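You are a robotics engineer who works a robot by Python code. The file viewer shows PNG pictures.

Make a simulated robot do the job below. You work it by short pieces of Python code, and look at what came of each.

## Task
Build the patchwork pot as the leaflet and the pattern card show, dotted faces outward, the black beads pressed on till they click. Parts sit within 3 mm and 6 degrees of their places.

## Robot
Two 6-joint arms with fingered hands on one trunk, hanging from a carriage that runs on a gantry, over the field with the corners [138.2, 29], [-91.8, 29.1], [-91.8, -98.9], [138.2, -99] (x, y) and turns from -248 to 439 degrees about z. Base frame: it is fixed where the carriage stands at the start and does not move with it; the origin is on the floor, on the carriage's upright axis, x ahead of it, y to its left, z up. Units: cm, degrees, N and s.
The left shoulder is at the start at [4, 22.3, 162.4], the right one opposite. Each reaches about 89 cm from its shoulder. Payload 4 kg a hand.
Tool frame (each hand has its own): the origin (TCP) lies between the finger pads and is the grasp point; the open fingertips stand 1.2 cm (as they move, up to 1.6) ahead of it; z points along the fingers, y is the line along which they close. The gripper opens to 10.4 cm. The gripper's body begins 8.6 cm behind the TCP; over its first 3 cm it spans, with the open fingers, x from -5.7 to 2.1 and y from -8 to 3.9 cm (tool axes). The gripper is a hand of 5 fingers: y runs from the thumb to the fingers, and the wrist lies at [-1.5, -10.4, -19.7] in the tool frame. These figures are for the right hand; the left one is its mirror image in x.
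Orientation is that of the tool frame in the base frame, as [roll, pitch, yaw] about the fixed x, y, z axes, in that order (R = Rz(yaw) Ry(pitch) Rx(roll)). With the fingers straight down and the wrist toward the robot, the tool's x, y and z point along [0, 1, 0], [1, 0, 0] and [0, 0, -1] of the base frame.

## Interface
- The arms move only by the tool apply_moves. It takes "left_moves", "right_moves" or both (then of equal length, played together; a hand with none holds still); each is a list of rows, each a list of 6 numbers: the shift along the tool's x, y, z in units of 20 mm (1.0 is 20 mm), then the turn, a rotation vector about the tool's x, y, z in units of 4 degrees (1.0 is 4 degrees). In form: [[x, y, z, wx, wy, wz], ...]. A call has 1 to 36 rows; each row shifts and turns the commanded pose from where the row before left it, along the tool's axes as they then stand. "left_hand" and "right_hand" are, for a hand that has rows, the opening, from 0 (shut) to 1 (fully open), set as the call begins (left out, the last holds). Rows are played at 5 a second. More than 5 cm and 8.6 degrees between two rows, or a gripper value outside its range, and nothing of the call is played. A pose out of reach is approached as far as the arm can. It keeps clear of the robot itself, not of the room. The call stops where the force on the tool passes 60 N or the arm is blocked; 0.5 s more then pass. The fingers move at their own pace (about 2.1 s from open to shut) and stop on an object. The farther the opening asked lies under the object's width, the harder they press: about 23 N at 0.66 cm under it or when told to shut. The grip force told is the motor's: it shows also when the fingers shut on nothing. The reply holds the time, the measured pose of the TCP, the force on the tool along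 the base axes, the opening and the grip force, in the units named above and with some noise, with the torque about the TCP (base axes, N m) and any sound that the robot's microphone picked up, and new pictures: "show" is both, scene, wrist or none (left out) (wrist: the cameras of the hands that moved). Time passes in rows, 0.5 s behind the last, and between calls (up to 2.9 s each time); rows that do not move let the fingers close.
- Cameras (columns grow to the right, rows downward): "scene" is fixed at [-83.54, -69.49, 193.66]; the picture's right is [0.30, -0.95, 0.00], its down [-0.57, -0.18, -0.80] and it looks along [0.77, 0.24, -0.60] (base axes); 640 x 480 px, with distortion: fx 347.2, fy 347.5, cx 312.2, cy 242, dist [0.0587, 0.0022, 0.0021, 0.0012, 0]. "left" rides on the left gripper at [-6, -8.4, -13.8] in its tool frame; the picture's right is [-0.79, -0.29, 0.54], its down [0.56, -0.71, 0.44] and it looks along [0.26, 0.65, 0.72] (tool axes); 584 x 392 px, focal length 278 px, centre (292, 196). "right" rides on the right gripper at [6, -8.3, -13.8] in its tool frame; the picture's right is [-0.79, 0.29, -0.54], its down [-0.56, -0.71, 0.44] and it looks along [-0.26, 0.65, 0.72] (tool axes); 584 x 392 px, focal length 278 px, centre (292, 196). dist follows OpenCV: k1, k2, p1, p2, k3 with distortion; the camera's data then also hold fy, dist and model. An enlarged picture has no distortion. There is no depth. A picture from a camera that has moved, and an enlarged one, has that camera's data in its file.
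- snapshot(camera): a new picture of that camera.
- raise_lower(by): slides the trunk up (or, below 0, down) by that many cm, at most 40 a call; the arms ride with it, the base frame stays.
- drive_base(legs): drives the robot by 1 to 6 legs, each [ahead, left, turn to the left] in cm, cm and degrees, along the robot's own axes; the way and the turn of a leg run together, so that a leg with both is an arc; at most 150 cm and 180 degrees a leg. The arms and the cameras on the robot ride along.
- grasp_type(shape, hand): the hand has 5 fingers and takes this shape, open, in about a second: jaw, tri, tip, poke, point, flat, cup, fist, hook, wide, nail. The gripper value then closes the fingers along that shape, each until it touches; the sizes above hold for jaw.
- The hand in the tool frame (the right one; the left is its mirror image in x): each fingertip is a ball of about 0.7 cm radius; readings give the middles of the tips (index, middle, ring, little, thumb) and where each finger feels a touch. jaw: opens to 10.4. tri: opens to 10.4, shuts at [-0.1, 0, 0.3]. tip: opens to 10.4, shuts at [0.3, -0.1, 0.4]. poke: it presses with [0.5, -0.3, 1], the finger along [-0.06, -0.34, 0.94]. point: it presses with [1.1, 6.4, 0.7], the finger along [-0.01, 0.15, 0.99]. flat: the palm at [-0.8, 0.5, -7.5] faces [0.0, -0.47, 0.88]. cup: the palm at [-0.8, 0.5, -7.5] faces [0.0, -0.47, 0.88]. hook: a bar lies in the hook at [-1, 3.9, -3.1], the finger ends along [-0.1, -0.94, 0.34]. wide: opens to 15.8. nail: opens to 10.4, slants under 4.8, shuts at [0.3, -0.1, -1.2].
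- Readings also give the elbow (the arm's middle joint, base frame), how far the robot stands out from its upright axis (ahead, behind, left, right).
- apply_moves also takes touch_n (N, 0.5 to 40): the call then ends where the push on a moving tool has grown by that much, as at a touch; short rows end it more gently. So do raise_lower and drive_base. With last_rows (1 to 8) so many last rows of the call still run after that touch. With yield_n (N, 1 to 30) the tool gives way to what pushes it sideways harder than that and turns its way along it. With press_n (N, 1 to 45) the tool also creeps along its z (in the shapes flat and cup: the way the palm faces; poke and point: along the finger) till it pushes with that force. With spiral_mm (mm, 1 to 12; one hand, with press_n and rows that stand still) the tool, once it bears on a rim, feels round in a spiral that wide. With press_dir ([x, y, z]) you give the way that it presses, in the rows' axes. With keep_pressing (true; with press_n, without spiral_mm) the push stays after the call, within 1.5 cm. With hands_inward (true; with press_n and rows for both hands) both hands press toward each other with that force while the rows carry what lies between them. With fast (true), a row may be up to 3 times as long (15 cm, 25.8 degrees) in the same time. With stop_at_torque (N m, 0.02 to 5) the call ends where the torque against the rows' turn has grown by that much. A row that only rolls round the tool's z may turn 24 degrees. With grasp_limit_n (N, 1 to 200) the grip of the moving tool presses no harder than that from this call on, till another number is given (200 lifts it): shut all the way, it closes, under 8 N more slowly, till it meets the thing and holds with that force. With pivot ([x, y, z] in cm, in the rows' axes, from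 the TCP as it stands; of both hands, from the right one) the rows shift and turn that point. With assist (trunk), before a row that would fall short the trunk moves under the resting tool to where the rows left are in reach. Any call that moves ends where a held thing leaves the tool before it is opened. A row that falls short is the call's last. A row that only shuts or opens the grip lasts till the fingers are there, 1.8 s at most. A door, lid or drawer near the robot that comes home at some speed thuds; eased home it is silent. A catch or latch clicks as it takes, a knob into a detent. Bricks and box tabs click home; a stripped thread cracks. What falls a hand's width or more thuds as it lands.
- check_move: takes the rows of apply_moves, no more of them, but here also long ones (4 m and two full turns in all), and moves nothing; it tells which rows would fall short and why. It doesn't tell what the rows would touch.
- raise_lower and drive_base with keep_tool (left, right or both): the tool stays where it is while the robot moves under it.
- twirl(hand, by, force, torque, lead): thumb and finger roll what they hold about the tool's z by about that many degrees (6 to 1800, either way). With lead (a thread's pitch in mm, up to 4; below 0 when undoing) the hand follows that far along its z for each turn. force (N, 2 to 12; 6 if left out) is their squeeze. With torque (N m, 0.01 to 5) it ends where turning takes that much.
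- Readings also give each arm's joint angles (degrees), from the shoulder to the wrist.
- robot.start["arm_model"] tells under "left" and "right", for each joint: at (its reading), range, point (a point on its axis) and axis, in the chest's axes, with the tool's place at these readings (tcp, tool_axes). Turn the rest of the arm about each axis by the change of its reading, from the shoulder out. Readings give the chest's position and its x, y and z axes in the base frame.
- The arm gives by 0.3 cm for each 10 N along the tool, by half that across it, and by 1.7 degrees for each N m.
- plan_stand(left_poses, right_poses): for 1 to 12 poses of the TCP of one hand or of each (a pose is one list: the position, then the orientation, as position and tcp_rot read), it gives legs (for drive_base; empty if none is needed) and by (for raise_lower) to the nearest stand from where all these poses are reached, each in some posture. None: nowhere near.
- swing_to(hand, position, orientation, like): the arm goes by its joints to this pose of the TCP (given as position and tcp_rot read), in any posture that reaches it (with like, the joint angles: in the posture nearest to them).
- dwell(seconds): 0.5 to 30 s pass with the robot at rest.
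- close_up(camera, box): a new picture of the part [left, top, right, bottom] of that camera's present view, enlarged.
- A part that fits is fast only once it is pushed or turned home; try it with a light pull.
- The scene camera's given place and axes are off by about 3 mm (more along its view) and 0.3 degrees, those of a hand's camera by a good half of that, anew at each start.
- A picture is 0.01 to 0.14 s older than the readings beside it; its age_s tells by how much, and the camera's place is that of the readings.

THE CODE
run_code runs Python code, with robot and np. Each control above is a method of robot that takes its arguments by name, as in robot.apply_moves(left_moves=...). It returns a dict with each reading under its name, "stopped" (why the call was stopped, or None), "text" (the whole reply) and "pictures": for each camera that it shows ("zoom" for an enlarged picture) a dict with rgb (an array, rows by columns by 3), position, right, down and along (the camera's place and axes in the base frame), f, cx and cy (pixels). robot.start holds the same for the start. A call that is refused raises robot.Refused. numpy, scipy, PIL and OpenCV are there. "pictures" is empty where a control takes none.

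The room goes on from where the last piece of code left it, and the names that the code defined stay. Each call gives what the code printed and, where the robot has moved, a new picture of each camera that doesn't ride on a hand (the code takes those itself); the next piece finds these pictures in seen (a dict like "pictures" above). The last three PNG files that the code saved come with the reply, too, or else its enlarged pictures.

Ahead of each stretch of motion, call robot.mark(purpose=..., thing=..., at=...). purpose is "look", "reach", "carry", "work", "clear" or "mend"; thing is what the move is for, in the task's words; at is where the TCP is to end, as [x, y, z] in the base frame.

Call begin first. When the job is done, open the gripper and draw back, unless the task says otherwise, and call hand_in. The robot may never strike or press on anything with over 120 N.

Request:
begin()

```text
The code runs in /workdir/runs/start0.
time_s: 0.0
left_position: [31.55, 39.64, 111.59]
left_tcp_rot: [179.9, 0.0, 90.0]
left_force: [0.0, 0.3, 0.8]
left_wrist_torque: [0.01, 0.01, -0.04]
left_grip_width: 10.38
left_gripper_force: 0.0
left_shape: jaw
left_fingertips: [[-1.05, 5.87, 0.3], [1.11, 5.88, 0.39], [3.08, 5.93, 0.0], [5.47, 5.51, -1.79], [-0.03, -5.86, 0.27]]
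left_joint angles: [-36.3, 36.9, 0.0, 119.4, 14.4, -43.7, 25.2]
left_elbow: [-9.78, 43.04, 138.28]
right_position: [62.18, 0.63, 106.59]
right_tcp_rot: [180.0, 0.0, 90.0]
right_force: [0.0, 0.2, 0.5]
right_wrist_torque: [0.01, 0.02, -0.01]
right_grip_width: 10.36
right_gripper_force: 0.0
right_shape: jaw
right_fingertips: [[1.11, 5.79, 0.32], [-0.99, 5.87, 0.42], [-3.1, 5.84, 0.06], [-5.54, 5.53, -1.79], [0.07, -5.89, 0.2]]
right_joint angles: [31.6, -15.5, 0.0, 46.9, 157.3, 43.6, -164.7]
right_elbow: [23.93, -13.08, 135.59]
trunk travel left (down, up): [-79.7, 0.3]
robot x, y, heading: [0.16, -0.2, 0.1]
stands out: [69.9, 17.1, 50.5, 29.1]
chest position: [0.06, -0.04, 162.32]
chest axes: [[1.0, 0.0, 0.0], [0.0, 1.0, 0.0], [0.0, 0.0, 1.0]]
at 0 s; pictures: scene
```

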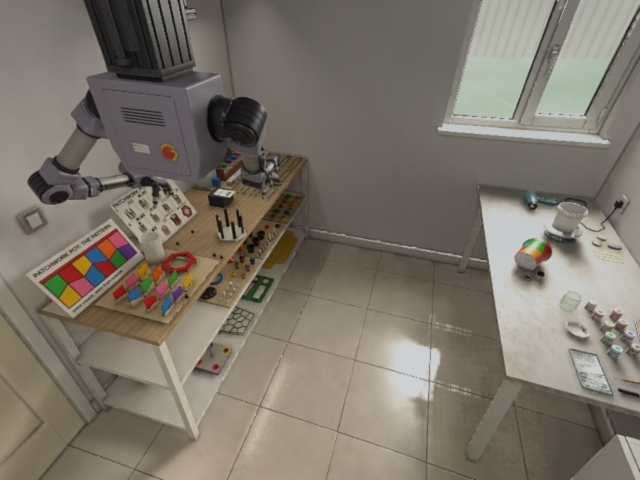

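```python
import PIL.Image as I
print(robot.start.keys())
print(robot.start['arm_model'])
def sv(p,n): I.fromarray(np.asarray(p['rgb']).astype('uint8')).save(n)
r=robot.close_up(camera='scene',box=[20,210,160,320]); print(r['text']); sv(r['pictures']['zoom'],'a.png')
r=robot.close_up(camera='scene',box=[100,165,210,250]); sv(r['pictures']['zoom'],'b.png')
r=robot.close_up(camera='scene',box=[90,190,270,330]); sv(r['pictures']['zoom'],'c.png')
print({k:v for k,v in r['pictures']['zoom'].items() if k!='rgb'})
```

```text
dict_keys(['stopped', 'text', 'time_s', 'left_position', 'left_tcp_rot', 'left_force', 'left_wrist_torque', 'left_grip_width', 'left_gripper_force', 'left_shape', 'left_fingertips', 'left_joint angles', 'left_elbow', 'right_position', 'right_tcp_rot', 'right_force', 'right_wrist_torque', 'right_grip_width', 'right_gripper_force', 'right_shape', 'right_fingertips', 'right_joint angles', 'right_elbow', 'trunk travel left (down, up)', 'robot x, y, heading', 'stands out', 'chest position', 'chest axes', 'pictures', 'arm_model'])
{'left': {'at': [-36.33, 36.88, 0.0, 119.36, 14.4, -43.72, 25.19], 'range': [[-66.0, 170.0], [-23.0, 147.0], [0.0, 0.0], [2.0, 144.0], [-164.0, 164.0], [-115.0, 115.0], [-172.0, 172.0]], 'point': [[4.0, 15.23, 0.0], [4.0, 22.3, 0.0], [-0.89, 28.49, -6.65], [-9.87, 42.95, -23.97], [-0.68, 41.63, -28.53], [21.07, 41.11, -31.13], [24.38, 41.11, -35.52]], 'axis': [[0.0, -1.0, 0.0], [0.8057, 0.0, -0.5924], [0.0, 0.0, 0.0], [-0.3555, -0.7999, -0.4835], [-0.9345, 0.2942, 0.2004], [-0.3399, -0.9048, -0.2565], [-0.6022, -0.0001, 0.7984]], 'slides': [False, False, False, False, False, False, False], 'tcp': [31.52, 39.61, -50.85], 'tool_axes': [[0.0, 1.0, 0.0002], [1.0, 0.0, 0.0005], [0.0005, 0.0002, -1.0]]}, 'right': {'at': [31.56, -15.47, 0.0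, 46.9, 157.33, 43.55, -164.66], 'range': [[-66.0, 170.0], [-23.0, 147.0], [0.0, 0.0], [2.0, 144.0], [-164.0, 164.0], [-115.0, 115.0], [-172.0, 172.0]], 'point': [[4.0, -15.24, 0.0], [4.0, -22.3, 0.0], [9.21, -19.54, -8.48], [23.94, -13.12, -26.67], [32.85, -10.73, -31.34], [51.83, -0.86, -36.1], [55.14, -0.86, -40.49]], 'axis': [[0.0, -1.0, 0.0], [-0.8521, 0.0, -0.5234], [0.0, 0.0, 0.0], [0.1396, -0.9638, -0.2273], [0.9668, 0.1823, -0.179], [-0.2113, 0.9644, -0.1592], [0.6018, 0.0, -0.7987]], 'slides': [False, False, False, False, False, False, False], 'tcp': [62.27, 0.64, -55.82], 'tool_axes': [[0.0, 1.0, 0.0], [1.0, 0.0, -0.0001], [-0.0001, 0.0, -1.0]]}}
4.42 times; it has an f, cx and cy of its own
{'position': array([-83.54, -69.49, 193.66]), 'right': array([ 0.2982, -0.9545,  0.    ]), 'down': array([-0.5688, -0.1777, -0.803 ]), 'along': array([ 0.7665,  0.2394, -0.5959]), 'f': 1196.4, 'cx': 767.1, 'cy': 178.7, 'age_s': 0.101}
at 0 s; pictures: a.png, b.png, c.png
```

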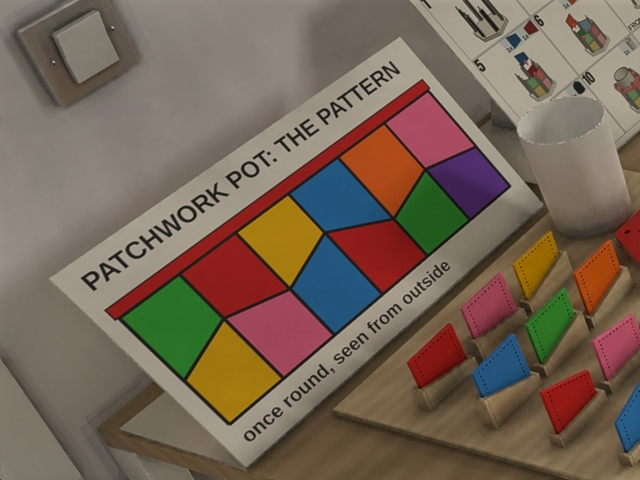

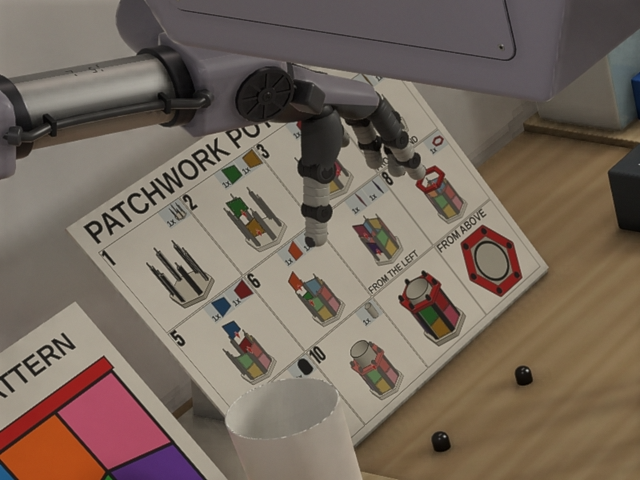

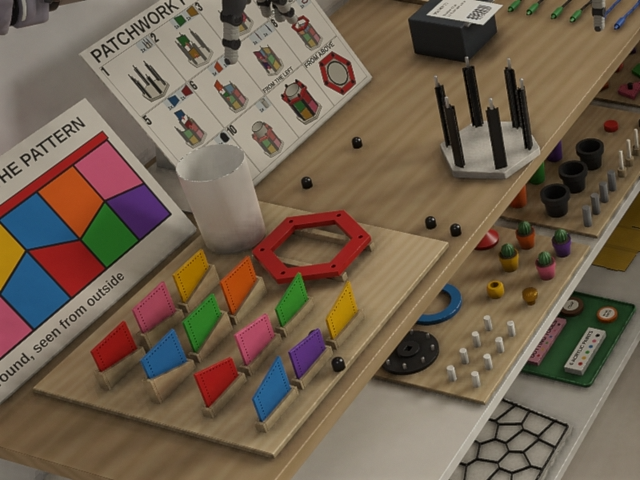

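```python
L=robot.snapshot(camera='left'); R=robot.snapshot(camera='right')
print(L['text'])
for n,r in (('left',L),('right',R)):
    p=r['pictures'][n]; print({k:v for k,v in p.items() if k!='rgb'}); sv(p,n+'.png')
print({k:v for k,v in robot.start['pictures']['scene'].items() if k!='rgb'})
```

```text
taken
{'position': array([ 23.27,  33.36, 125.46]), 'right': array([-0.2881, -0.7894, -0.5421]), 'down': array([-0.7059,  0.5576, -0.4368]), 'along': array([ 0.6471,  0.2569, -0.7178]), 'f': 277.7, 'cx': 292.0, 'cy': 196.0, 'age_s': 0.024}
{'position': array([ 53.96,   6.75, 120.44]), 'right': array([ 0.2883, -0.7888,  0.5429]), 'down': array([-0.7056, -0.5584, -0.4363]), 'along': array([ 0.6472, -0.2573, -0.7176]), 'f': 277.7, 'cx': 292.0, 'cy': 196.0, 'age_s': 0.025}
{'position': array([-83.54, -69.49, 193.66]), 'right': array([ 0.2982, -0.9545,  0.    ]), 'down': array([-0.5688, -0.1777, -0.803 ]), 'along': array([ 0.7665,  0.2394, -0.5959]), 'f': 347.2, 'cx': 312.2, 'cy': 242.0, 'fy': 347.5, 'dist': array([0.0587, 0.0022, 0.0021, 0.0012, 0.    ]), 'model': 'radial', 'age_s': 0.101}
at 0 s; pictures: left.png, right.png
```

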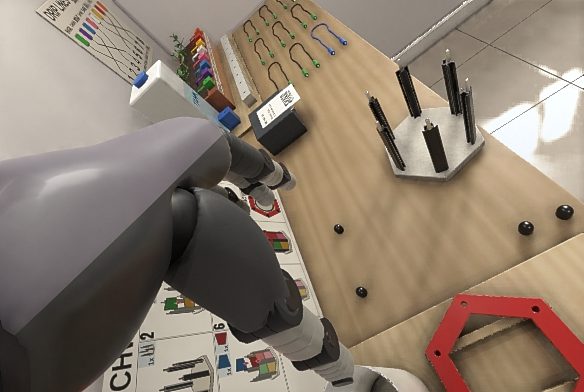

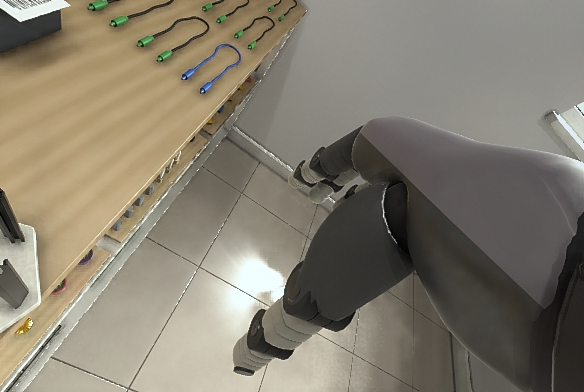

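```python
def cu(cam,box,n=None):
    r=robot.close_up(camera=cam,box=[int(b) for b in box]); p=r['pictures']['zoom']
    if n: sv(p,n)
    return p
z1=cu('scene',[112,190,176,238],'a.png')
z2=cu('scene',[142,185,206,233],'b.png')
z3=cu('left',[350,35,510,195],'c.png')
print(z1['rgb'].shape,z3['rgb'].shape)
```

```text
(480, 640, 3) (392, 584, 3)
at 0 s; pictures: a.png, b.png, c.png
```

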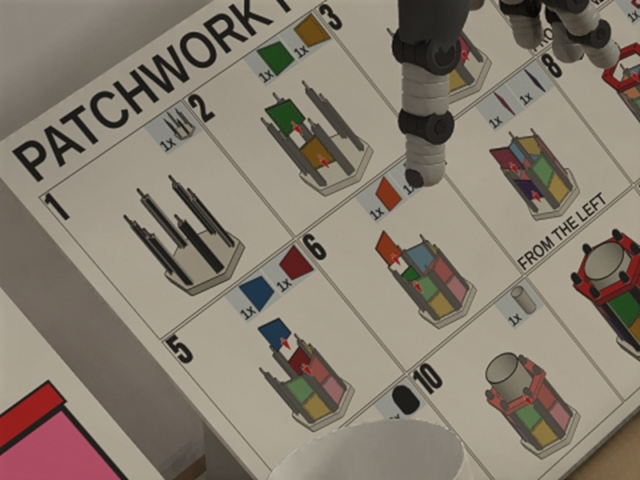

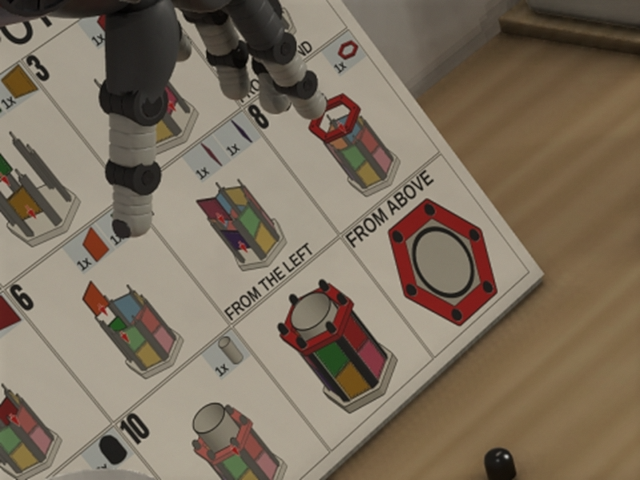

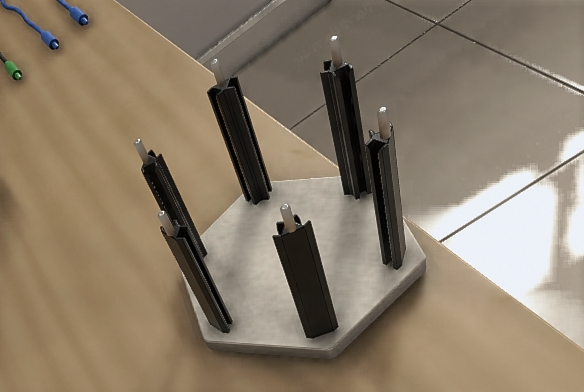

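```python
zt1=cu('scene',[105,255,175,307],'a.png')
zt2=cu('scene',[135,268,205,320],'b.png')
zt3=cu('scene',[135,222,215,282],'c.png')
```

```text
at 0 s; pictures: a.png, b.png, c.png
```

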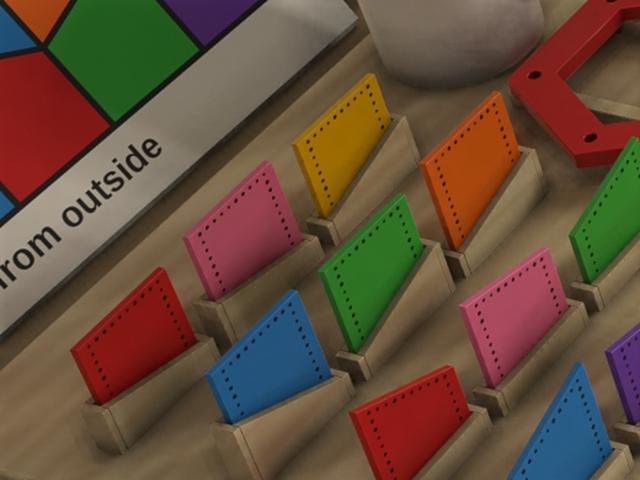

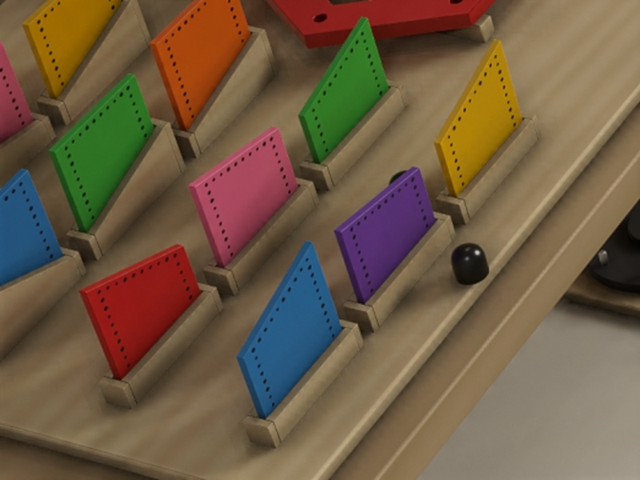

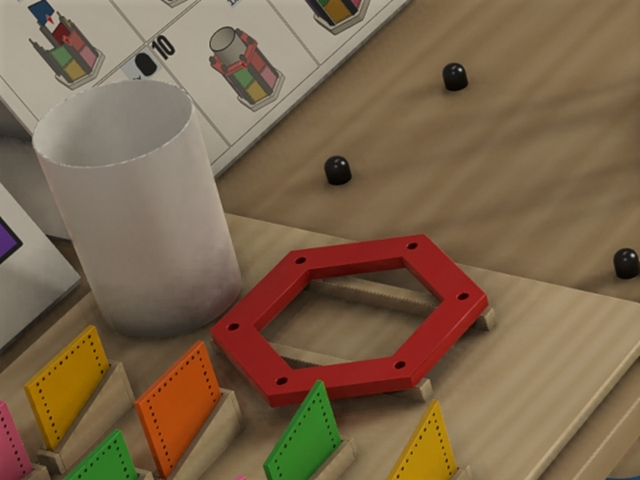

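```python
zb=cu('scene',[195,198,265,250],'a.png')
zc=cu('scene',[25,215,150,322],'b.png')
zl=cu('left',[90,170,420,392],'c.png')
```

```text
at 0 s; pictures: a.png, b.png, c.png
```

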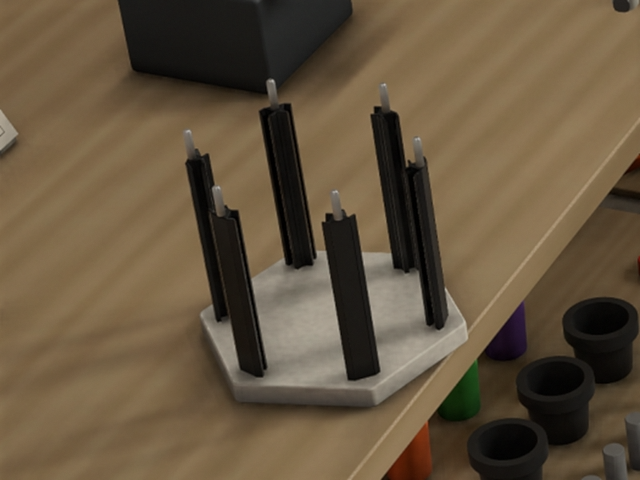

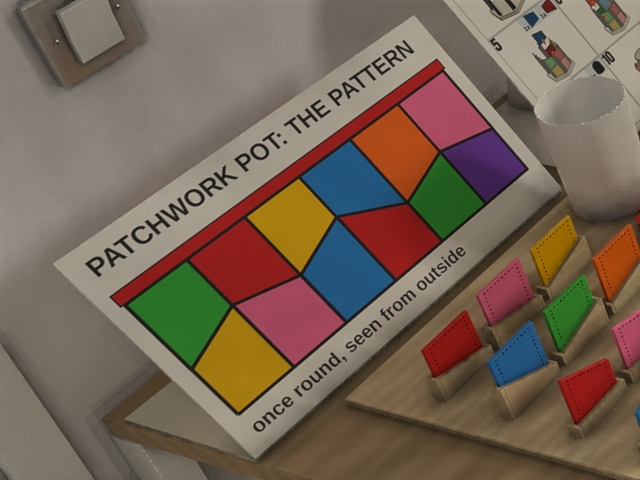

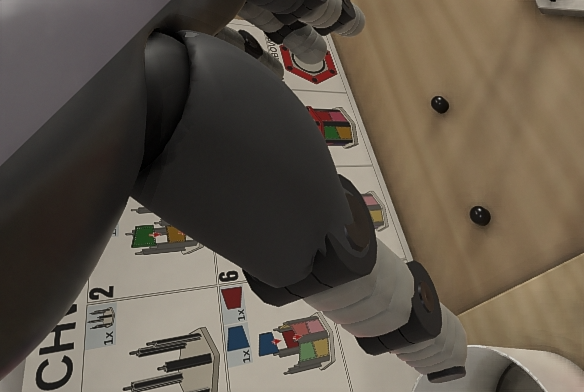

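```python
np.set_printoptions(precision=2,suppress=True,linewidth=150)
def ray(p,u,v):
    d=np.array(p['along'])+np.array(p['right'])*(u-p['cx'])/p['f']+np.array(p['down'])*(v-p['cy'])/p['f']
    return np.array(p['position'],float),d/np.linalg.norm(d)
def tri(*obs):
    A=np.zeros((3,3));b=np.zeros(3);rs=[ray(*o) for o in obs]
    for o,d in rs:
        M=np.eye(3)-np.outer(d,d);A+=M;b+=M@o
    x=np.linalg.solve(A,b)
    return x,[round(float(np.linalg.norm(np.cross(x-o,d))),2) for o,d in rs]
def onz(p,u,v,z):
    o,d=ray(p,u,v);return o+d*(z-o[2])/d[2]
def proj(p,X):
    X=np.asarray(X,float)-np.array(p['position']);z=X@np.array(p['along'])
    return np.stack([p['cx']+p['f']*(X@np.array(p['right']))/z,p['cy']+p['f']*(X@np.array(p['down']))/z],-1)
S=[(271,81),(384,86),(418,139),(336,192),(217,187),(188,131)]
Lp=[(215,60),(335,37),(383,108),(285,205),(162,212),(138,140)]
P=[]
for s,l in zip(S,Lp):
    x,e=tri((zb,*s),(z3,*l));P.append(x);print(x,e)
P=np.array(P);print(P.mean(0),np.linalg.norm(P-P.mean(0),axis=1))
Lc=L['pictures']['left']
for s,l in [((455,76),(339,229)),((338,170),(361,292)),((626,263),(526,228)),((412,245),(535,310)),((300,260),(464,304)),((234,327),(437,353))]:
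    print(tri((zt3,*s),(Lc,*l)))
for s,l in [((240,388),(207,341)),((375,391),(333,351)),((466,330),(425,262))]:
    print(tri((zb,*s),(z3,*l)))
zr=cu('right',[0,170,130,350],'a.png')
zl2=cu('left',[400,180,584,392],'b.png')
```

```text
[54.65 21.92 99.47] [0.58, 0.58]
[55.09 15.84 97.85] [1.35, 1.35]
[54.1  14.52 93.87] [2.61, 2.61]
[54.88 20.6  89.51] [1.8, 1.8]
[56.11 27.56 90.58] [0.89, 0.89]
[54.34 27.15 96.82] [1.92, 1.92]
[54.86 21.27 94.68] [4.84 6.28 6.84 5.22 7.62 6.29]
(array([49.84, 42.87, 81.49]), [0.33, 0.33])
(array([38.  , 44.26, 81.51]), [0.29, 0.29])
(array([35.14, 20.78, 81.25]), [0.25, 0.25])
(array([25.83, 28.08, 88.42]), [0.37, 0.37])
(array([27.26, 34.76, 85.99]), [2.93, 2.93])
(array([25.35, 40.76, 79.67]), [2.14, 2.14])
(array([56.7 , 29.05, 74.6 ]), [0.71, 0.71])
(array([53.12, 20.53, 75.34]), [3.02, 3.02])
(array([52.71, 13.53, 80.99]), [3.5, 3.5])
at 0 s; pictures: a.png, b.png
```

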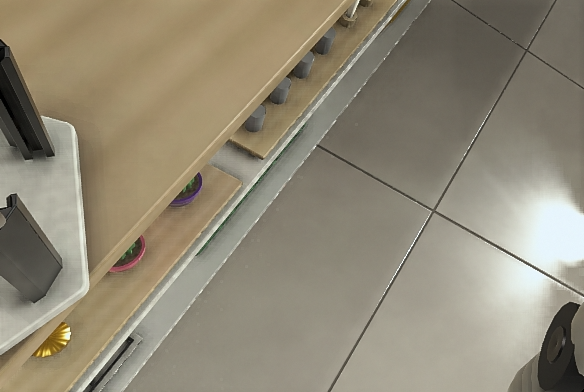

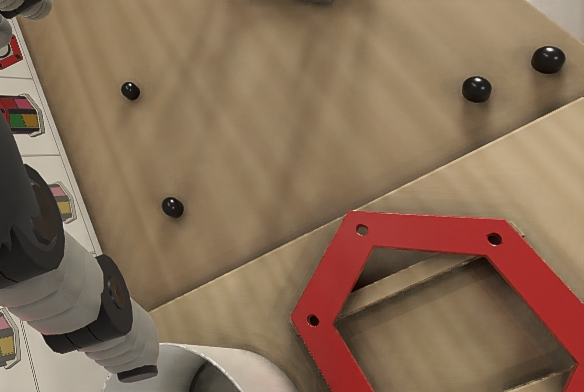

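```python
for sh in (-1,1):
    P=[]
    for i,s in enumerate(S):
        x,e=tri((zb,*s),(z3,*Lp[(i+sh)%6]));P.append(x);print(x,e)
    P=np.array(P);print(P.mean(0),np.linalg.norm(P-P.mean(0),axis=1))
for s,l in [((412,245),(464,304)),((300,260),(437,353)),((462,296),(535,310))]:
    print(tri((zt3,*s),(Lc,*l)))
```

```text
[60.22 26.03 94.67] [0.23, 0.23]
[61.92 19.37 94.59] [0.18, 0.18]
[56.91 14.62 94.67] [0.23, 0.23]
[50.36 16.5  94.68] [0.22, 0.22]
[48.66 23.16 94.78] [0.24, 0.24]
[53.64 27.89 94.69] [0.24, 0.24]
[55.28 21.26 94.68] [6.86 6.9  6.84 6.85 6.89 6.83]
[ 49.32  18.9  101.94] [0.42, 0.42]
[52.26 15.75 97.31] [3.53, 3.53]
[58.65 18.82 88.73] [4.41, 4.41]
[64.66 25.88 83.78] [0.52, 0.52]
[56.36 26.65 93.36] [3.26, 3.26]
[ 49.44  23.47 101.13] [2.55, 2.55]
[55.12 21.58 94.38] [ 9.9   7.12  7.21 14.89  5.32  9.02]
(array([30.06, 32.68, 83.82]), [0.24, 0.24])
(array([26.67, 38.53, 83.86]), [0.22, 0.22])
(array([26.67, 26.93, 83.68]), [0.27, 0.27])
at 0 s; pictures: none, as the robot has not moved
```

```python
z4=cu('left',[368,42,496,128],'a.png')
z5=cu('left',[368,105,496,191],'b.png')
z6=cu('scene',[60,170,300,350],'c.png')
```

```text
at 0 s; pictures: a.png, b.png, c.png
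```

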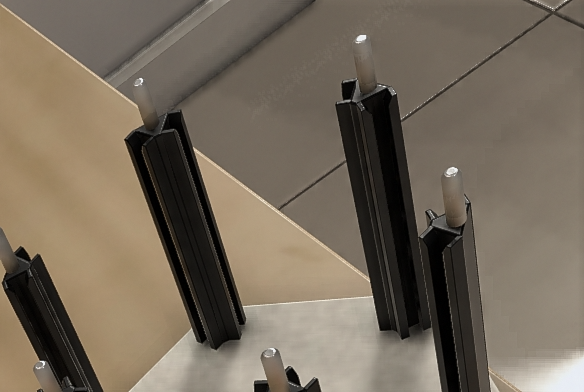

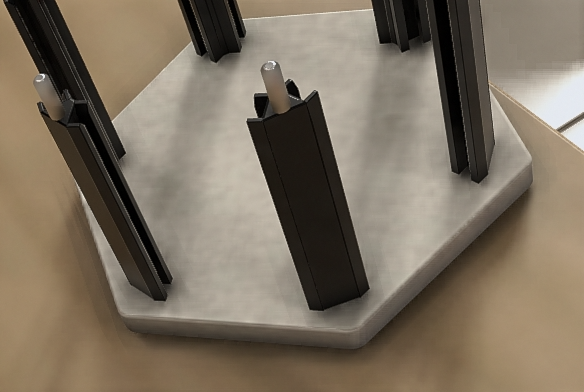

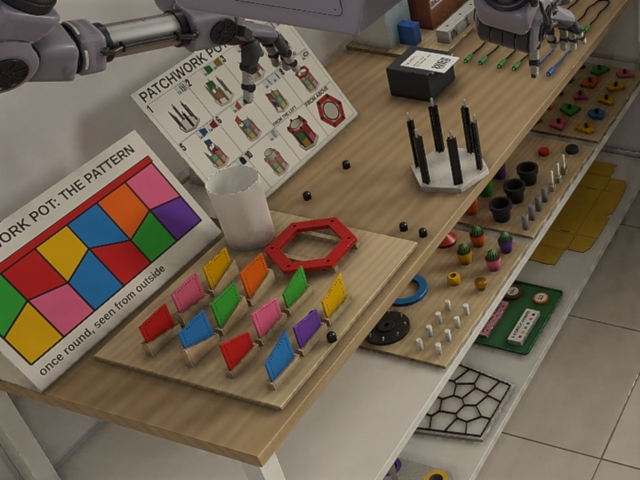

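```python
import cv2
def crop(p,box,k,n,gam=1.0):
    a=np.asarray(p['rgb'])[box[1]:box[3],box[0]:box[2]].astype(float)
    a=(255*(a/255)**gam).astype('uint8')
    a=cv2.resize(a,None,fx=k,fy=k,interpolation=cv2.INTER_CUBIC); I.fromarray(a).save(n)
z7=cu('left',[410,100,470,140])
print(z7['f'],z4['f'])
crop(z7,[100,0,400,392],3,'a.png',0.5)
z8=cu('left',[430,42,490,82]);crop(z8,[50,0,450,392],2.5,'b.png',0.5)
z9=cu('left',[445,70,505,110]);crop(z9,[50,0,450,392],2.5,'c.png',0.5)
for s,l in [((240,388),(130,318)),((375,391),(357,329)),((466,330),(531,163)),((240,401),(130,331)),((375,404),(358,347))]:
    print(tri((zb,*s),(z5,*l)))
for s,l in [((201,316),(130,318)),((240,388),(357,329)),((375,391),(531,163)),((240,401),(358,347))]:
    print(tri((zb,*s),(z5,*l)))
```

```text
2702.6 1265.6
(array([56.42, 28.92, 74.74]), [0.63, 0.63])
(array([53.28, 20.52, 75.31]), [2.92, 2.92])
(array([52.75, 13.47, 81.05]), [3.41, 3.41])
(array([56.58, 29.19, 73.57]), [0.66, 0.66])
(array([53.14, 20.69, 74.34]), [3.0, 3.0])
(array([52.87, 29.12, 81.67]), [0.35, 0.35])
(array([47.4 , 23.42, 81.38]), [0.3, 0.3])
(array([49.38, 15.59, 81.4 ]), [0.36, 0.36])
(array([47.33, 23.58, 80.4 ]), [0.33, 0.33])
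at 0 s; pictures: a.png, b.png, c.png
```

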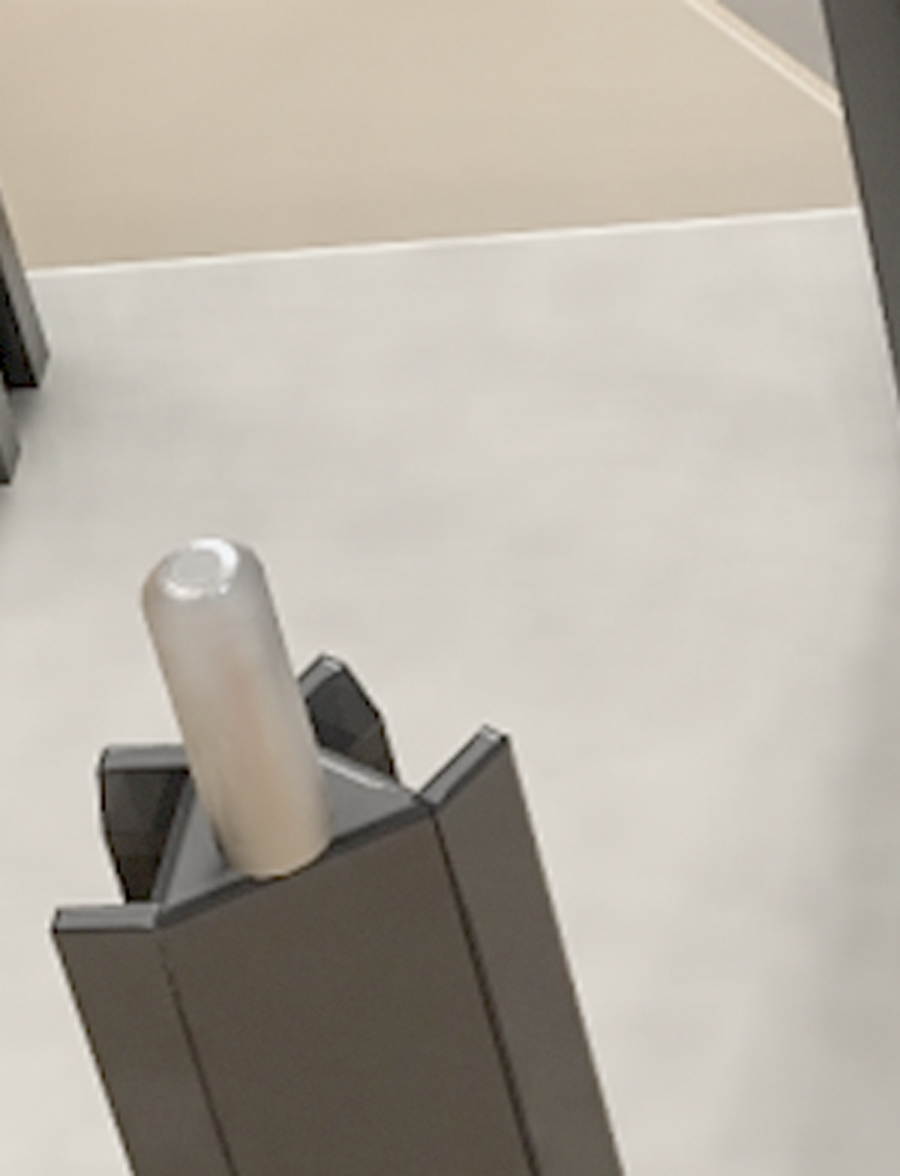

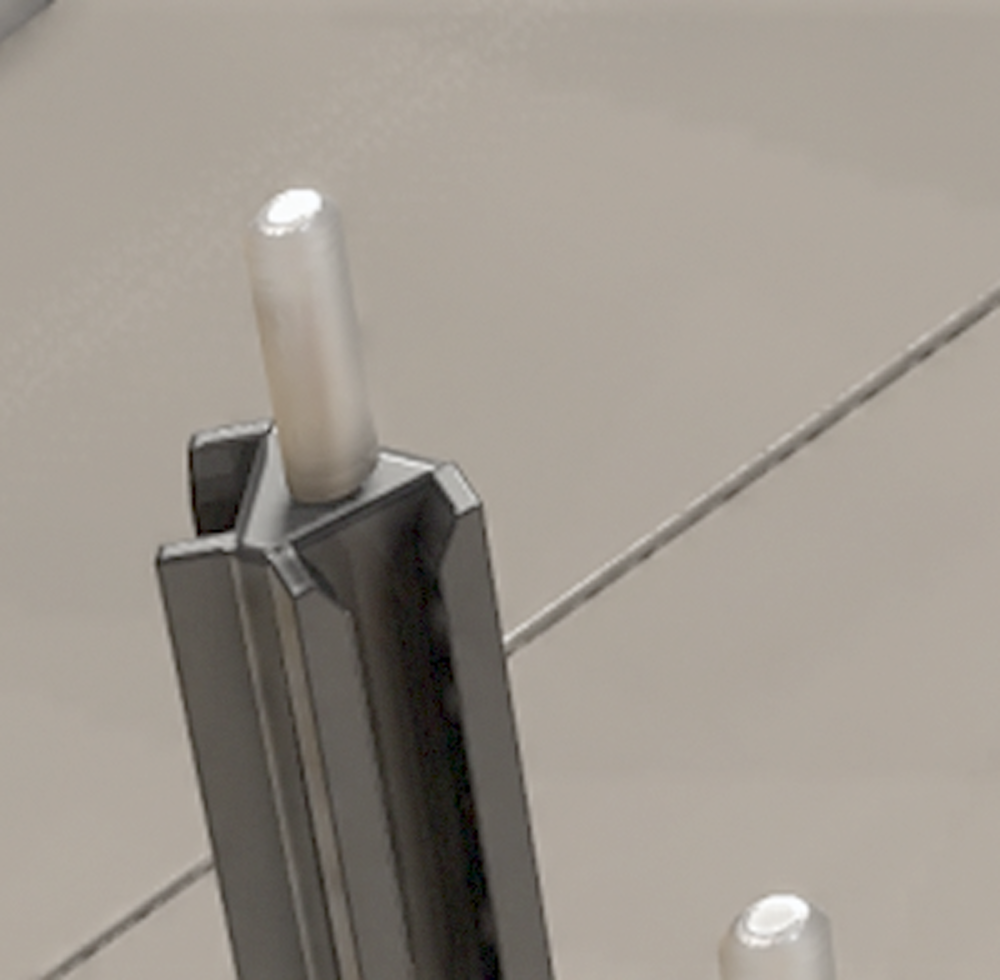

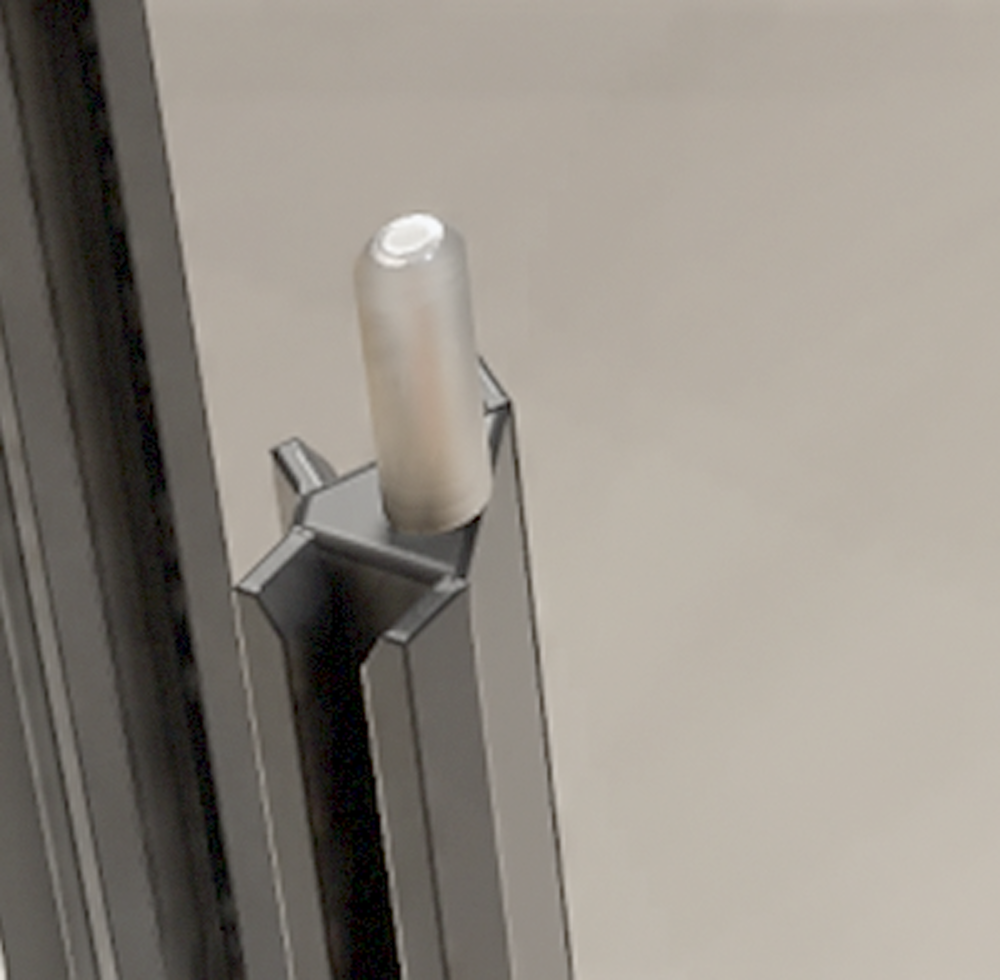

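```python
def a2(u,v,k=3,x0=100,y0=0): return ((u+.5)/k-.5+x0,(v+.5)/k-.5+y0)
tip=onz(z7,*a2(197,568),94.7);print(tip)
for z in (93.2,93.0,92.8,92.6): print(z,onz(z7,*a2(275,838),z))
# all pin tips from left cam on z=94.7
pt=np.array([onz(z4,139,81,94.7),onz(z4,361,38,94.7),onz(z4,451,171,94.7),onz(z5,270,65,94.7),onz(z5,40,78,94.7),onz(z3,138,141,94.7)])
c=pt.mean(0);print(pt,c,np.linalg.norm(pt-c,axis=1),np.degrees(np.arctan2(*(pt-c)[:,1::-1].T)))
ang=np.arctan2(*(tip-c)[1::-1])
for zt in (92.9,):
  for nm,q in dict(oL=(55,928),oLi=(58,910),jL=(160,925),jLi=(157,907),jR=(432,812),jRi=(418,797),oR=(510,738),oRi=(490,727),iL=(102,748),iLi=(104,768),iLroot=(190,768),iR=(328,657),iRi=(345,668)).items():
    x=onz(z7,*a2(*q),zt)-tip
    out=[]
    for da in (-30,30):
        n=np.array([np.cos(ang+np.radians(da)),np.sin(ang+np.radians(da)),0]);t=np.array([-n[1],n[0],0])
        out.append((round(x@n,2),round(x@t,2)))
    print(nm,out)
# table layout
for nm,q,z in [('board',(96,357),81.4),('board',(279,408),81.4),('board',(417,242),81.4),('table',(262,460),80.4),('table',(575,105),80.4),('card',(42,389),80.4),('card',(222,232),80.4),('leaf',(357,115),80.4),('cup',(250,240),81.4),('box',(433,99),80.4)]:
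    print(nm,onz(z6,*q,z))
```

```text
[48.36 23.32 94.7 ]
93.2 [48.03 23.47 93.2 ]
93.0 [48.19 23.41 93.  ]
92.8 [48.34 23.35 92.8 ]
92.6 [48.49 23.28 92.6 ]
[[61.46 19.55 94.7 ]
 [56.56 14.83 94.7 ]
 [50.02 16.71 94.7 ]
 [48.35 23.3  94.7 ]
 [53.23 28.05 94.7 ]
 [59.75 26.15 94.7 ]] [54.89 21.43 94.7 ] [6.83 6.8  6.79 6.81 6.83 6.77] [ -15.99  -75.87 -135.87  164.06  104.09   44.18]
oL [(np.float64(0.58), np.float64(-0.81)), (np.float64(-0.41), np.float64(-0.9))]
oLi [(np.float64(0.48), np.float64(-0.82)), (np.float64(-0.47), np.float64(-0.82))]
jL [(np.float64(0.58), np.float64(-0.35)), (np.float64(-0.02), np.float64(-0.68))]
jLi [(np.float64(0.47), np.float64(-0.39)), (np.float64(-0.1), np.float64(-0.61))]
jR [(np.float64(-0.01), np.float64(0.67)), (np.float64(0.57), np.float64(0.34))]
jRi [(np.float64(-0.09), np.float64(0.59)), (np.float64(0.47), np.float64(0.37))]
oR [(np.float64(-0.4), np.float64(0.91)), (np.float64(0.59), np.float64(0.8))]
oRi [(np.float64(-0.46), np.float64(0.81)), (np.float64(0.47), np.float64(0.81))]
iL [(np.float64(-0.43), np.float64(-0.84)), (np.float64(-0.94), np.float64(-0.04))]
iLi [(np.float64(-0.32), np.float64(-0.8)), (np.float64(-0.85), np.float64(-0.13))]
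iLroot [(np.float64(-0.3), np.float64(-0.42)), (np.float64(-0.52), np.float64(0.05))]
iR [(np.float64(-0.89), np.float64(0.04)), (np.float64(-0.42), np.float64(0.79))]
iRi [(np.float64(-0.83), np.float64(0.12)), (np.float64(-0.31), np.float64(0.78))]
board [-9.89 50.98 81.4 ]
board [-10.1   15.87  81.4 ]
board [31.97 15.7  81.4 ]
table [-18.56  12.98  80.4 ]
table [88.69  6.41 80.4 ]
card [-17.37  54.96  80.4 ]
card [24.46 53.92 80.4 ]
leaf [69.62 52.61 80.4 ]
cup [23.07 46.18 81.4 ]
box [81.22 39.43 80.4 ]
at 0 s; pictures: none, as the robot has not moved
```

```python
st={'redU':(zt1,(113,455),[(75,350),(164,270)]),'pinkU':(zt1,(222,350),[(187,236),(270,163)]),'yellowU':(zt1,(333,249),[(297,145),(374,75)]),
'blueU':(zt1,(238,484),[(210,378),(296,292)]),'greenU':(zt1,(362,381),[(323,271),(405,196)]),'orangeU':(zt1,(466,279),[(424,164),(501,94)]),
'redL':(zt2,(131,408),[(87,294),(183,247)]),'pinkL':(zt2,(234,295),[(196,186),(279,130)]),'greenL':(zt2,(329,191),[(304,115),(368,18)]),
'blueL':(zt2,(276,448),[(243,357),(312,243)]),'purpleL':(zt2,(374,331),[(340,232),(418,169)]),'yellowL':(zt2,(466,225),[(439,143),(500,42)])}
def onplane(p,u,v,n,x0):
    o,d=ray(p,u,v);n=np.array(n,float);return o+d*((np.array(x0)-o)@n)/(d@n)
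for k,(p,b,cs) in st.items():
    B=onz(p,*b,81.4)
    print(k,B,[onplane(p,*c,[0,1,0],B+[0,0.45,0]) for c in cs])
# cards: top edges
for nm,q in [('card top L',(-22,0))]: pass
print('cup top',[onz(zt3,*q,z) for q in [(113,123)] for z in (92,93,94,95)], 'cup bottom', onz(zt3,168,292,81.4))
for z in (95,100,105,110): print(z,onz(z6,131,96,z),onz(z6,106,131,z))
print('leaf bottom',onz(z2,545,278,80.4),onz(z2,330,478,80.4))
print('beads',onz(zt2,469,265,82.1),onz(zt2,400,182,82.4),onz(z6,423,232,81.1),onz(z6,403,227,81.1))
```

```text
redU [-7.31 42.39 81.4 ] [array([-6.49, 42.84, 87.39]), array([-0.76, 42.84, 87.26])]
pinkU [-0.01 42.32 81.4 ] [array([ 1.01, 42.77, 87.91]), array([ 6.73, 42.77, 87.72])]
yellowU [ 7.62 41.96 81.4 ] [array([ 8.24, 42.41, 87.73]), array([14.  , 42.41, 87.65])]
blueU [-7.08 35.5  81.4 ] [array([-5.89, 35.95, 87.06]), array([-0.04, 35.95, 87.13])]
greenU [ 0.26 34.41 81.4 ] [array([ 0.86, 34.86, 87.98]), array([ 6.68, 34.86, 87.71])]
orangeU [ 7.77 34.14 81.4 ] [array([ 8.14, 34.59, 88.62]), array([14.  , 34.59, 88.35])]
redL [-7.18 26.43 81.4 ] [array([-6.73, 26.88, 88.27]), array([-1.03, 26.88, 85.77])]
pinkL [ 0.33 26.4  81.4 ] [array([ 0.81, 26.85, 88.02]), array([ 6.5 , 26.85, 86.52])]
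greenL [ 7.77 26.35 81.4 ] [array([ 8.21, 26.8 , 86.  ]), array([14.02, 26.8 , 87.45])]
blueL [-7.24 18.56 81.4 ] [array([-6.83, 19.01, 86.8 ]), array([-1.12, 19.01, 88.47])]
purpleL [ 0.31 18.6  81.4 ] [array([ 0.67, 19.05, 87.46]), array([ 6.39, 19.05, 86.25])]
yellowL [ 7.74 18.49 81.4 ] [array([ 8.05, 18.94, 86.49]), array([13.84, 18.94, 88.08])]
cup top [array([26.88, 49.71, 92.  ]), array([25.79, 48.53, 93.  ]), array([24.71, 47.36, 94.  ]), array([23.62, 46.19, 95.  ])] cup bottom [23.99 46.81 81.4 ]
95 [42.45 85.56 95.  ] [30.1  80.38 95.  ]
100 [ 36.06  77.7  100.  ] [ 24.34  72.79 100.  ]
105 [ 29.68  69.84 105.  ] [ 18.58  65.19 105.  ]
110 [ 23.29  61.99 110.  ] [ 12.82  57.6  110.  ]
leaf bottom [69.82 52.47 80.4 ] [47.53 52.28 80.4 ]
beads [ 4.86 16.25 82.1 ] [ 8.55 22.54 82.4 ] [35.3  16.34 81.1 ] [35.51 20.79 81.1 ]
at 0 s; pictures: none, as the robot has not moved
```

```python
from scipy.spatial.transform import Rotation as Ro
from scipy.optimize import least_squares
AM=robot.start['arm_model']
def Rm(rpy): return Ro.from_euler('xyz',rpy,degrees=True).as_matrix()
def rpy(Rx): return Ro.from_matrix(Rx).as_euler('xyz',degrees=True)
def Rz(a): a=np.radians(a);return np.array([[np.cos(a),-np.sin(a),0],[np.sin(a),np.cos(a),0],[0,0,1]])
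def down(h): return Rm([180,0,90+h])   # tool y points along heading h
def rod(a,t):
    K=np.array([[0,-a[2],a[1]],[a[2],0,-a[0]],[-a[1],a[0],0]]);return np.eye(3)+np.sin(t)*K+(1-np.cos(t))*K@K
JI=[0,1,3,4,5,6]
def fk(h,q,full=False):
    m=AM[h];Rr=np.eye(3);t=np.zeros(3);pts=[];axs=[]
    for i in JI:
        a=np.array(m['axis'][i]);a=a/np.linalg.norm(a);p=np.array(m['point'][i])
        pts.append(Rr@p+t);axs.append(Rr@a)
        Ri=rod(a,np.radians(q[i]-m['at'][i]));t=t+Rr@(p-Ri@p);Rr=Rr@Ri
    P=Rr@np.array(m['tcp'])+t;T=Rr@np.array(m['tool_axes']).T
    return (P,T,np.array(pts),np.array(axs)) if full else (P,T)
def ik(h,P,T,q0,it=40):
    q=np.array(q0,float);rg=np.array(AM[h]['range'])
    for k in range(it):
        p,t,pts,axs=fk(h,q,True)
        e=np.r_[P-p,20*Ro.from_matrix(T@t.T).as_rotvec()]
        if np.linalg.norm(e)<0.02: break
        J=np.r_[np.cross(axs,p-pts).T,20*axs.T]
        dq=np.linalg.solve(J.T@J+0.5*np.eye(6),J.T@e);dq*=min(1,0.35/np.abs(dq).max())
        q[JI]+=np.degrees(dq);q=np.clip(q,rg[:,0],rg[:,1])
    return q,np.linalg.norm(e)
def tochest(stand,P,T):
    x,y,hd,z=stand;Rr=Rz(hd);return Rr.T@(np.array(P)-[x,y,z]),Rr.T@T
def margin(h,q):
    rg=np.array(AM[h]['range']);return np.minimum(q-rg[:,0],rg[:,1]-q)[JI].min()
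def sweep(h,stand,P,h0,q0):
    q,e=ik(h,*tochest(stand,P,down(h0)),q0,100)
    if e>0.1: return None
    out=[]
    for s in (-1,1):
        qq=q.copy();a=h0
        while abs(a-h0)<300:
            q2,e=ik(h,*tochest(stand,P,down(a+5*s)),qq)
            if e>0.1 or np.abs(q2-qq).max()>25 or margin(h,q2)<3: break
            qq=q2;a+=5*s
        out.append(a)
    return out,q.round()
qL=np.array(robot.start['left_joint angles']);qR=np.array(robot.start['right_joint angles'])
qRn=np.array([-36.3,36.9,0,119.4,-14.4,-43.7,-25.2])
print(fk('right',qRn))
for z in (162,150,140):
  for dx,dy in [(30,0),(40,0),(50,0),(40,20),(40,-20),(30,20),(50,20),(30,40),(20,40)]:
    print(z,dx,dy,'L',sweep('left',(0,0,0,z),[dx,dy,95],0,qL),'R',sweep('right',(0,0,0,z),[dx,-dy,95],0,qR))
```

```text
(array([ 34.91, -48.35, -43.68]), array([[-0.57,  0.75,  0.35],
       [ 0.28,  0.57, -0.77],
       [-0.77, -0.34, -0.53]]))
162 30 0 L None R None
162 40 0 L None R ([0, 0], array([  -7.,  -19.,    0.,   75.,  154.,   32., -171.]))
162 50 0 L None R ([-15, 0], array([  13.,  -16.,    0.,   54.,  152.,   32., -162.]))
162 40 20 L ([-155, 150], array([-10.,  -9.,   0.,  79., -12., -33.,   3.])) R None
162 40 -20 L None R None
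162 30 20 L ([-170, 70], array([-25., -11.,   0.,  91., -11., -29.,  -0.])) R None
162 50 20 L ([-80, 85], array([  8.,  -8.,   0.,  60., -13., -31.,   7.])) R None
162 30 40 L ([-155, 170], array([-24.,  20.,   0.,  88.,  21., -26.,  -2.])) R None
162 20 40 L ([-160, 170], array([-39.,  21.,   0.,  93.,  18., -16.,   3.])) R None
150 30 0 L None R None
150 40 0 L None R None
150 50 0 L None R None
150 40 20 L ([-115, 20], array([-14., -14.,   0., 106., -11., -55.,  -5.])) R None
150 40 -20 L None R None
150 30 20 L ([-110, 5], array([-30., -18.,   0., 118.,  -9., -50., -11.])) R None
150 50 20 L ([-150, 150], array([  3., -11.,   0.,  90., -11., -55.,   0.])) R None
150 30 40 L ([-125, 130], array([-36.,  32.,   0., 113.,  14., -38.,  19.])) R None
150 20 40 L ([-145, 130], array([-55.,  36.,   0., 115.,  -4., -23.,  40.])) R None
140 30 0 L None R None
140 40 0 L None R None
140 50 0 L None R None
140 40 20 L ([-90, 0], array([-11., -20.,   0., 123., -14., -73., -11.])) R None
140 40 -20 L None R None
140 30 20 L None R None
140 50 20 L ([-95, 20], array([  5., -14.,   0., 106., -12., -73.,  -4.])) R None
140 30 40 L ([0, 100], array([-53.,  63.,   0., 127.,  -0., -37.,  63.])) R None
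140 20 40 L None R None
at 0 s; pictures: none, as the robot has not moved
```

```python
import time,itertools
C0=np.array([54.9,21.4]);NB=[-106,-46,14,74,134,194]
def u(a): return np.array([np.cos(np.radians(a)),np.sin(np.radians(a)),0])
def qat(h,stand,P,hd,q0=None):
    # natural posture, continued from the robot's own heading
    q=np.array([-20,20,0,90,10,-30,0.]) if q0 is None else q0
    rel=(hd-stand[2]+180)%360-180
    for a in np.linspace(0,rel,int(abs(rel)/30)+2):
        q,e=ik(h,*tochest(stand,P,down(stand[2]+a)),q,25)
    return q,e
def score(stand,verbose=False):
    res=[]
    for P in [(-4,19,86),(11,19,86),(-4,42.5,86),(11,42.5,86),(-4,19,100),(11,19,100)]:
        q,e=qat('left',stand,P,-90);res.append(margin('left',q) if e<.1 else -10)
        if verbose: print(P,q.round(),round(e,2))
        if res[-1]<0 and not verbose: return None
    for nb in NB:
        m=[]
        for z in (89,101):
            P=np.r_[C0,z]+6*u(nb);q,e=qat('left',stand,P,nb);m.append(margin('left',q) if e<.1 else -10)
            if verbose: print(nb,z,q.round(),round(e,2))
        res.append(min(m))
    return np.array(res)
t=time.time();out=[]
for hd in (-45,-30,-15,0,15):
  for z in (162,152):
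    for dx in (20,30,40,50):
      for dy in (25,35,45,55):
        xy=C0-(Rz(hd)@[dx,dy,0])[:2]
        s=score((xy[0],xy[1],hd,z))
        if s is not None: out.append(((s>3).sum(),hd,z,dx,dy,xy.round(),s.round()))
out.sort(key=lambda o:-o[0])
for o in out[:25]: print(o)
print(time.time()-t)
```

```text
(np.int64(6), -45, 162, 50, 55, array([-19.,  18.]), array([ 20.,  33.,  22.,  34.,   6.,  28., -10., -10., -10., -10., -10., -10.]))
(np.int64(6), -30, 162, 50, 45, array([-11.,   7.]), array([ 24.,  29.,  26.,  27.,   4.,  20., -10., -10., -10., -10., -10., -10.]))
(np.int64(5), -45, 162, 40, 55, array([-12.,  11.]), array([ 18.,  30.,  23.,  29.,   1.,  14., -10., -10., -10., -10., -10., -10.]))
(np.int64(5), -15, 162, 50, 25, array([ 0., 10.]), array([ 19.,  25.,  24.,  34.,   0.,  10., -10., -10., -10., -10., -10., -10.]))
(np.int64(5), -15, 162, 50, 35, array([-2.,  1.]), array([ 22.,  30.,   7.,  14.,   1.,  17., -10., -10., -10., -10., -10., -10.]))
11.287238121032715
at 0 s; pictures: none, as the robot has not moved
```

```python
def rng(h,stand,P,q0):
    # reachable headings in natural posture (30 deg steps)
    s=''
    q,e=ik(h,*tochest(stand,P,down(stand[2])),q0,60)
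    r={}
    for sg in (-1,1):
        qq=q.copy()
        for a in range(0,181,30):
            qq,e=ik(h,*tochest(stand,P,down(stand[2]+sg*a)),qq,25)
            r[sg*a]= e<.1 and margin(h,qq)>2
    return ''.join(('#' if r[a] else '.') for a in range(-180,181,30))
q0=np.array([-20,20,0,90,10,-30,0.])
for dz in (-70,-62,-54):
    print('dz',dz)
    for x in (60,50,40,30,20,10,0,-10,-20):
        print('%4d'%x,' '.join(rng('left',(0,0,0,0),[x,y,dz],q0) for y in (70,60,50,40,30,20,10)))
```

```text
dz -70
  60 ............. ............. ............. ............. ............. ............. .............
  50 ............. ............. ............. ......###.... .....####.... ....#####.... ....####.....
  40 ............. ............. .....#####... ....#######.. ...########.. ..#########.. ..######.....
  30 ............. ......#####.. ....########. .###########. .###########. .###########. ######.......
  20 ........##... ......######. ..########### .###########. .###########. .###########. ..#####......
  10 ..........#.. ......#...... .########.... .###########. .###########. .########..#. ..####.#...#.
   0 ..........##. ##....###.... #########.... ##########... ###########.. .###########. ..####.....#.
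 -10 ..........##. ##......##... ##########... ##########... ###########.. .###########. ..#####....#.
 -20 ............. #.......##... ###........## ###########.. ###########.. .###########. ..#####....#.
dz -62
  60 ............. ............. ............. ......##..... .....####.... .....###..... .....###.....
  50 ............. ............. .....#####... ....######... ...########.. ...#######... ...####......
  40 .......##.... ......#####.. ....########. .###########. .###########. .###########. ######.......
  30 ......#####.. .....#######. .############ .###########. ..##########. ..######...#. .####........
  20 ......######. ..########### .###########. .###########. ..##########. ..######..... ..###........
  10 ......#...... #######.####. ######.#####. .#####.#####. .###########. .#######..... ..###........
   0 #............ #######...... ######....... .###.....###. .###.....###. .####....###. ...##........
 -10 #............ ####.##...... #####........ ###.......... ###.......... .##........#. ..#..........
 -20 #............ ###....#..... ..####....... ............. ............. ............. .............
dz -54
  60 ............. ............. ......###.... .....#####... ....######... ....#####.... ....###......
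  50 .......#..... ......####... ....#######.. ...#########. ..##########. .###########. .#####.......
  40 ......#####.. ....########. ..##########. ..#########.. ...########.. ...####...... ..###........
  30 .....#######. ..##########. ..#########.. ..#########.. ..#########.. ...####...... ...##........
  20 #....##.##### ........####. ######.####.. ..#########.. ..#########.. ...###....... ...#.........
  10 ##...##...... #####........ ####.....###. ........###.. ..##....###.. ..####....... .............
   0 ##........... .###......... #............ #.........##. ###.......##. ..#........#. .............
 -10 .#........... ............. ............. ............. ............. ............. .............
 -20 .#........... ............. ............. ............. ............. ............. .............
at 0 s; pictures: none, as the robot has not moved
```

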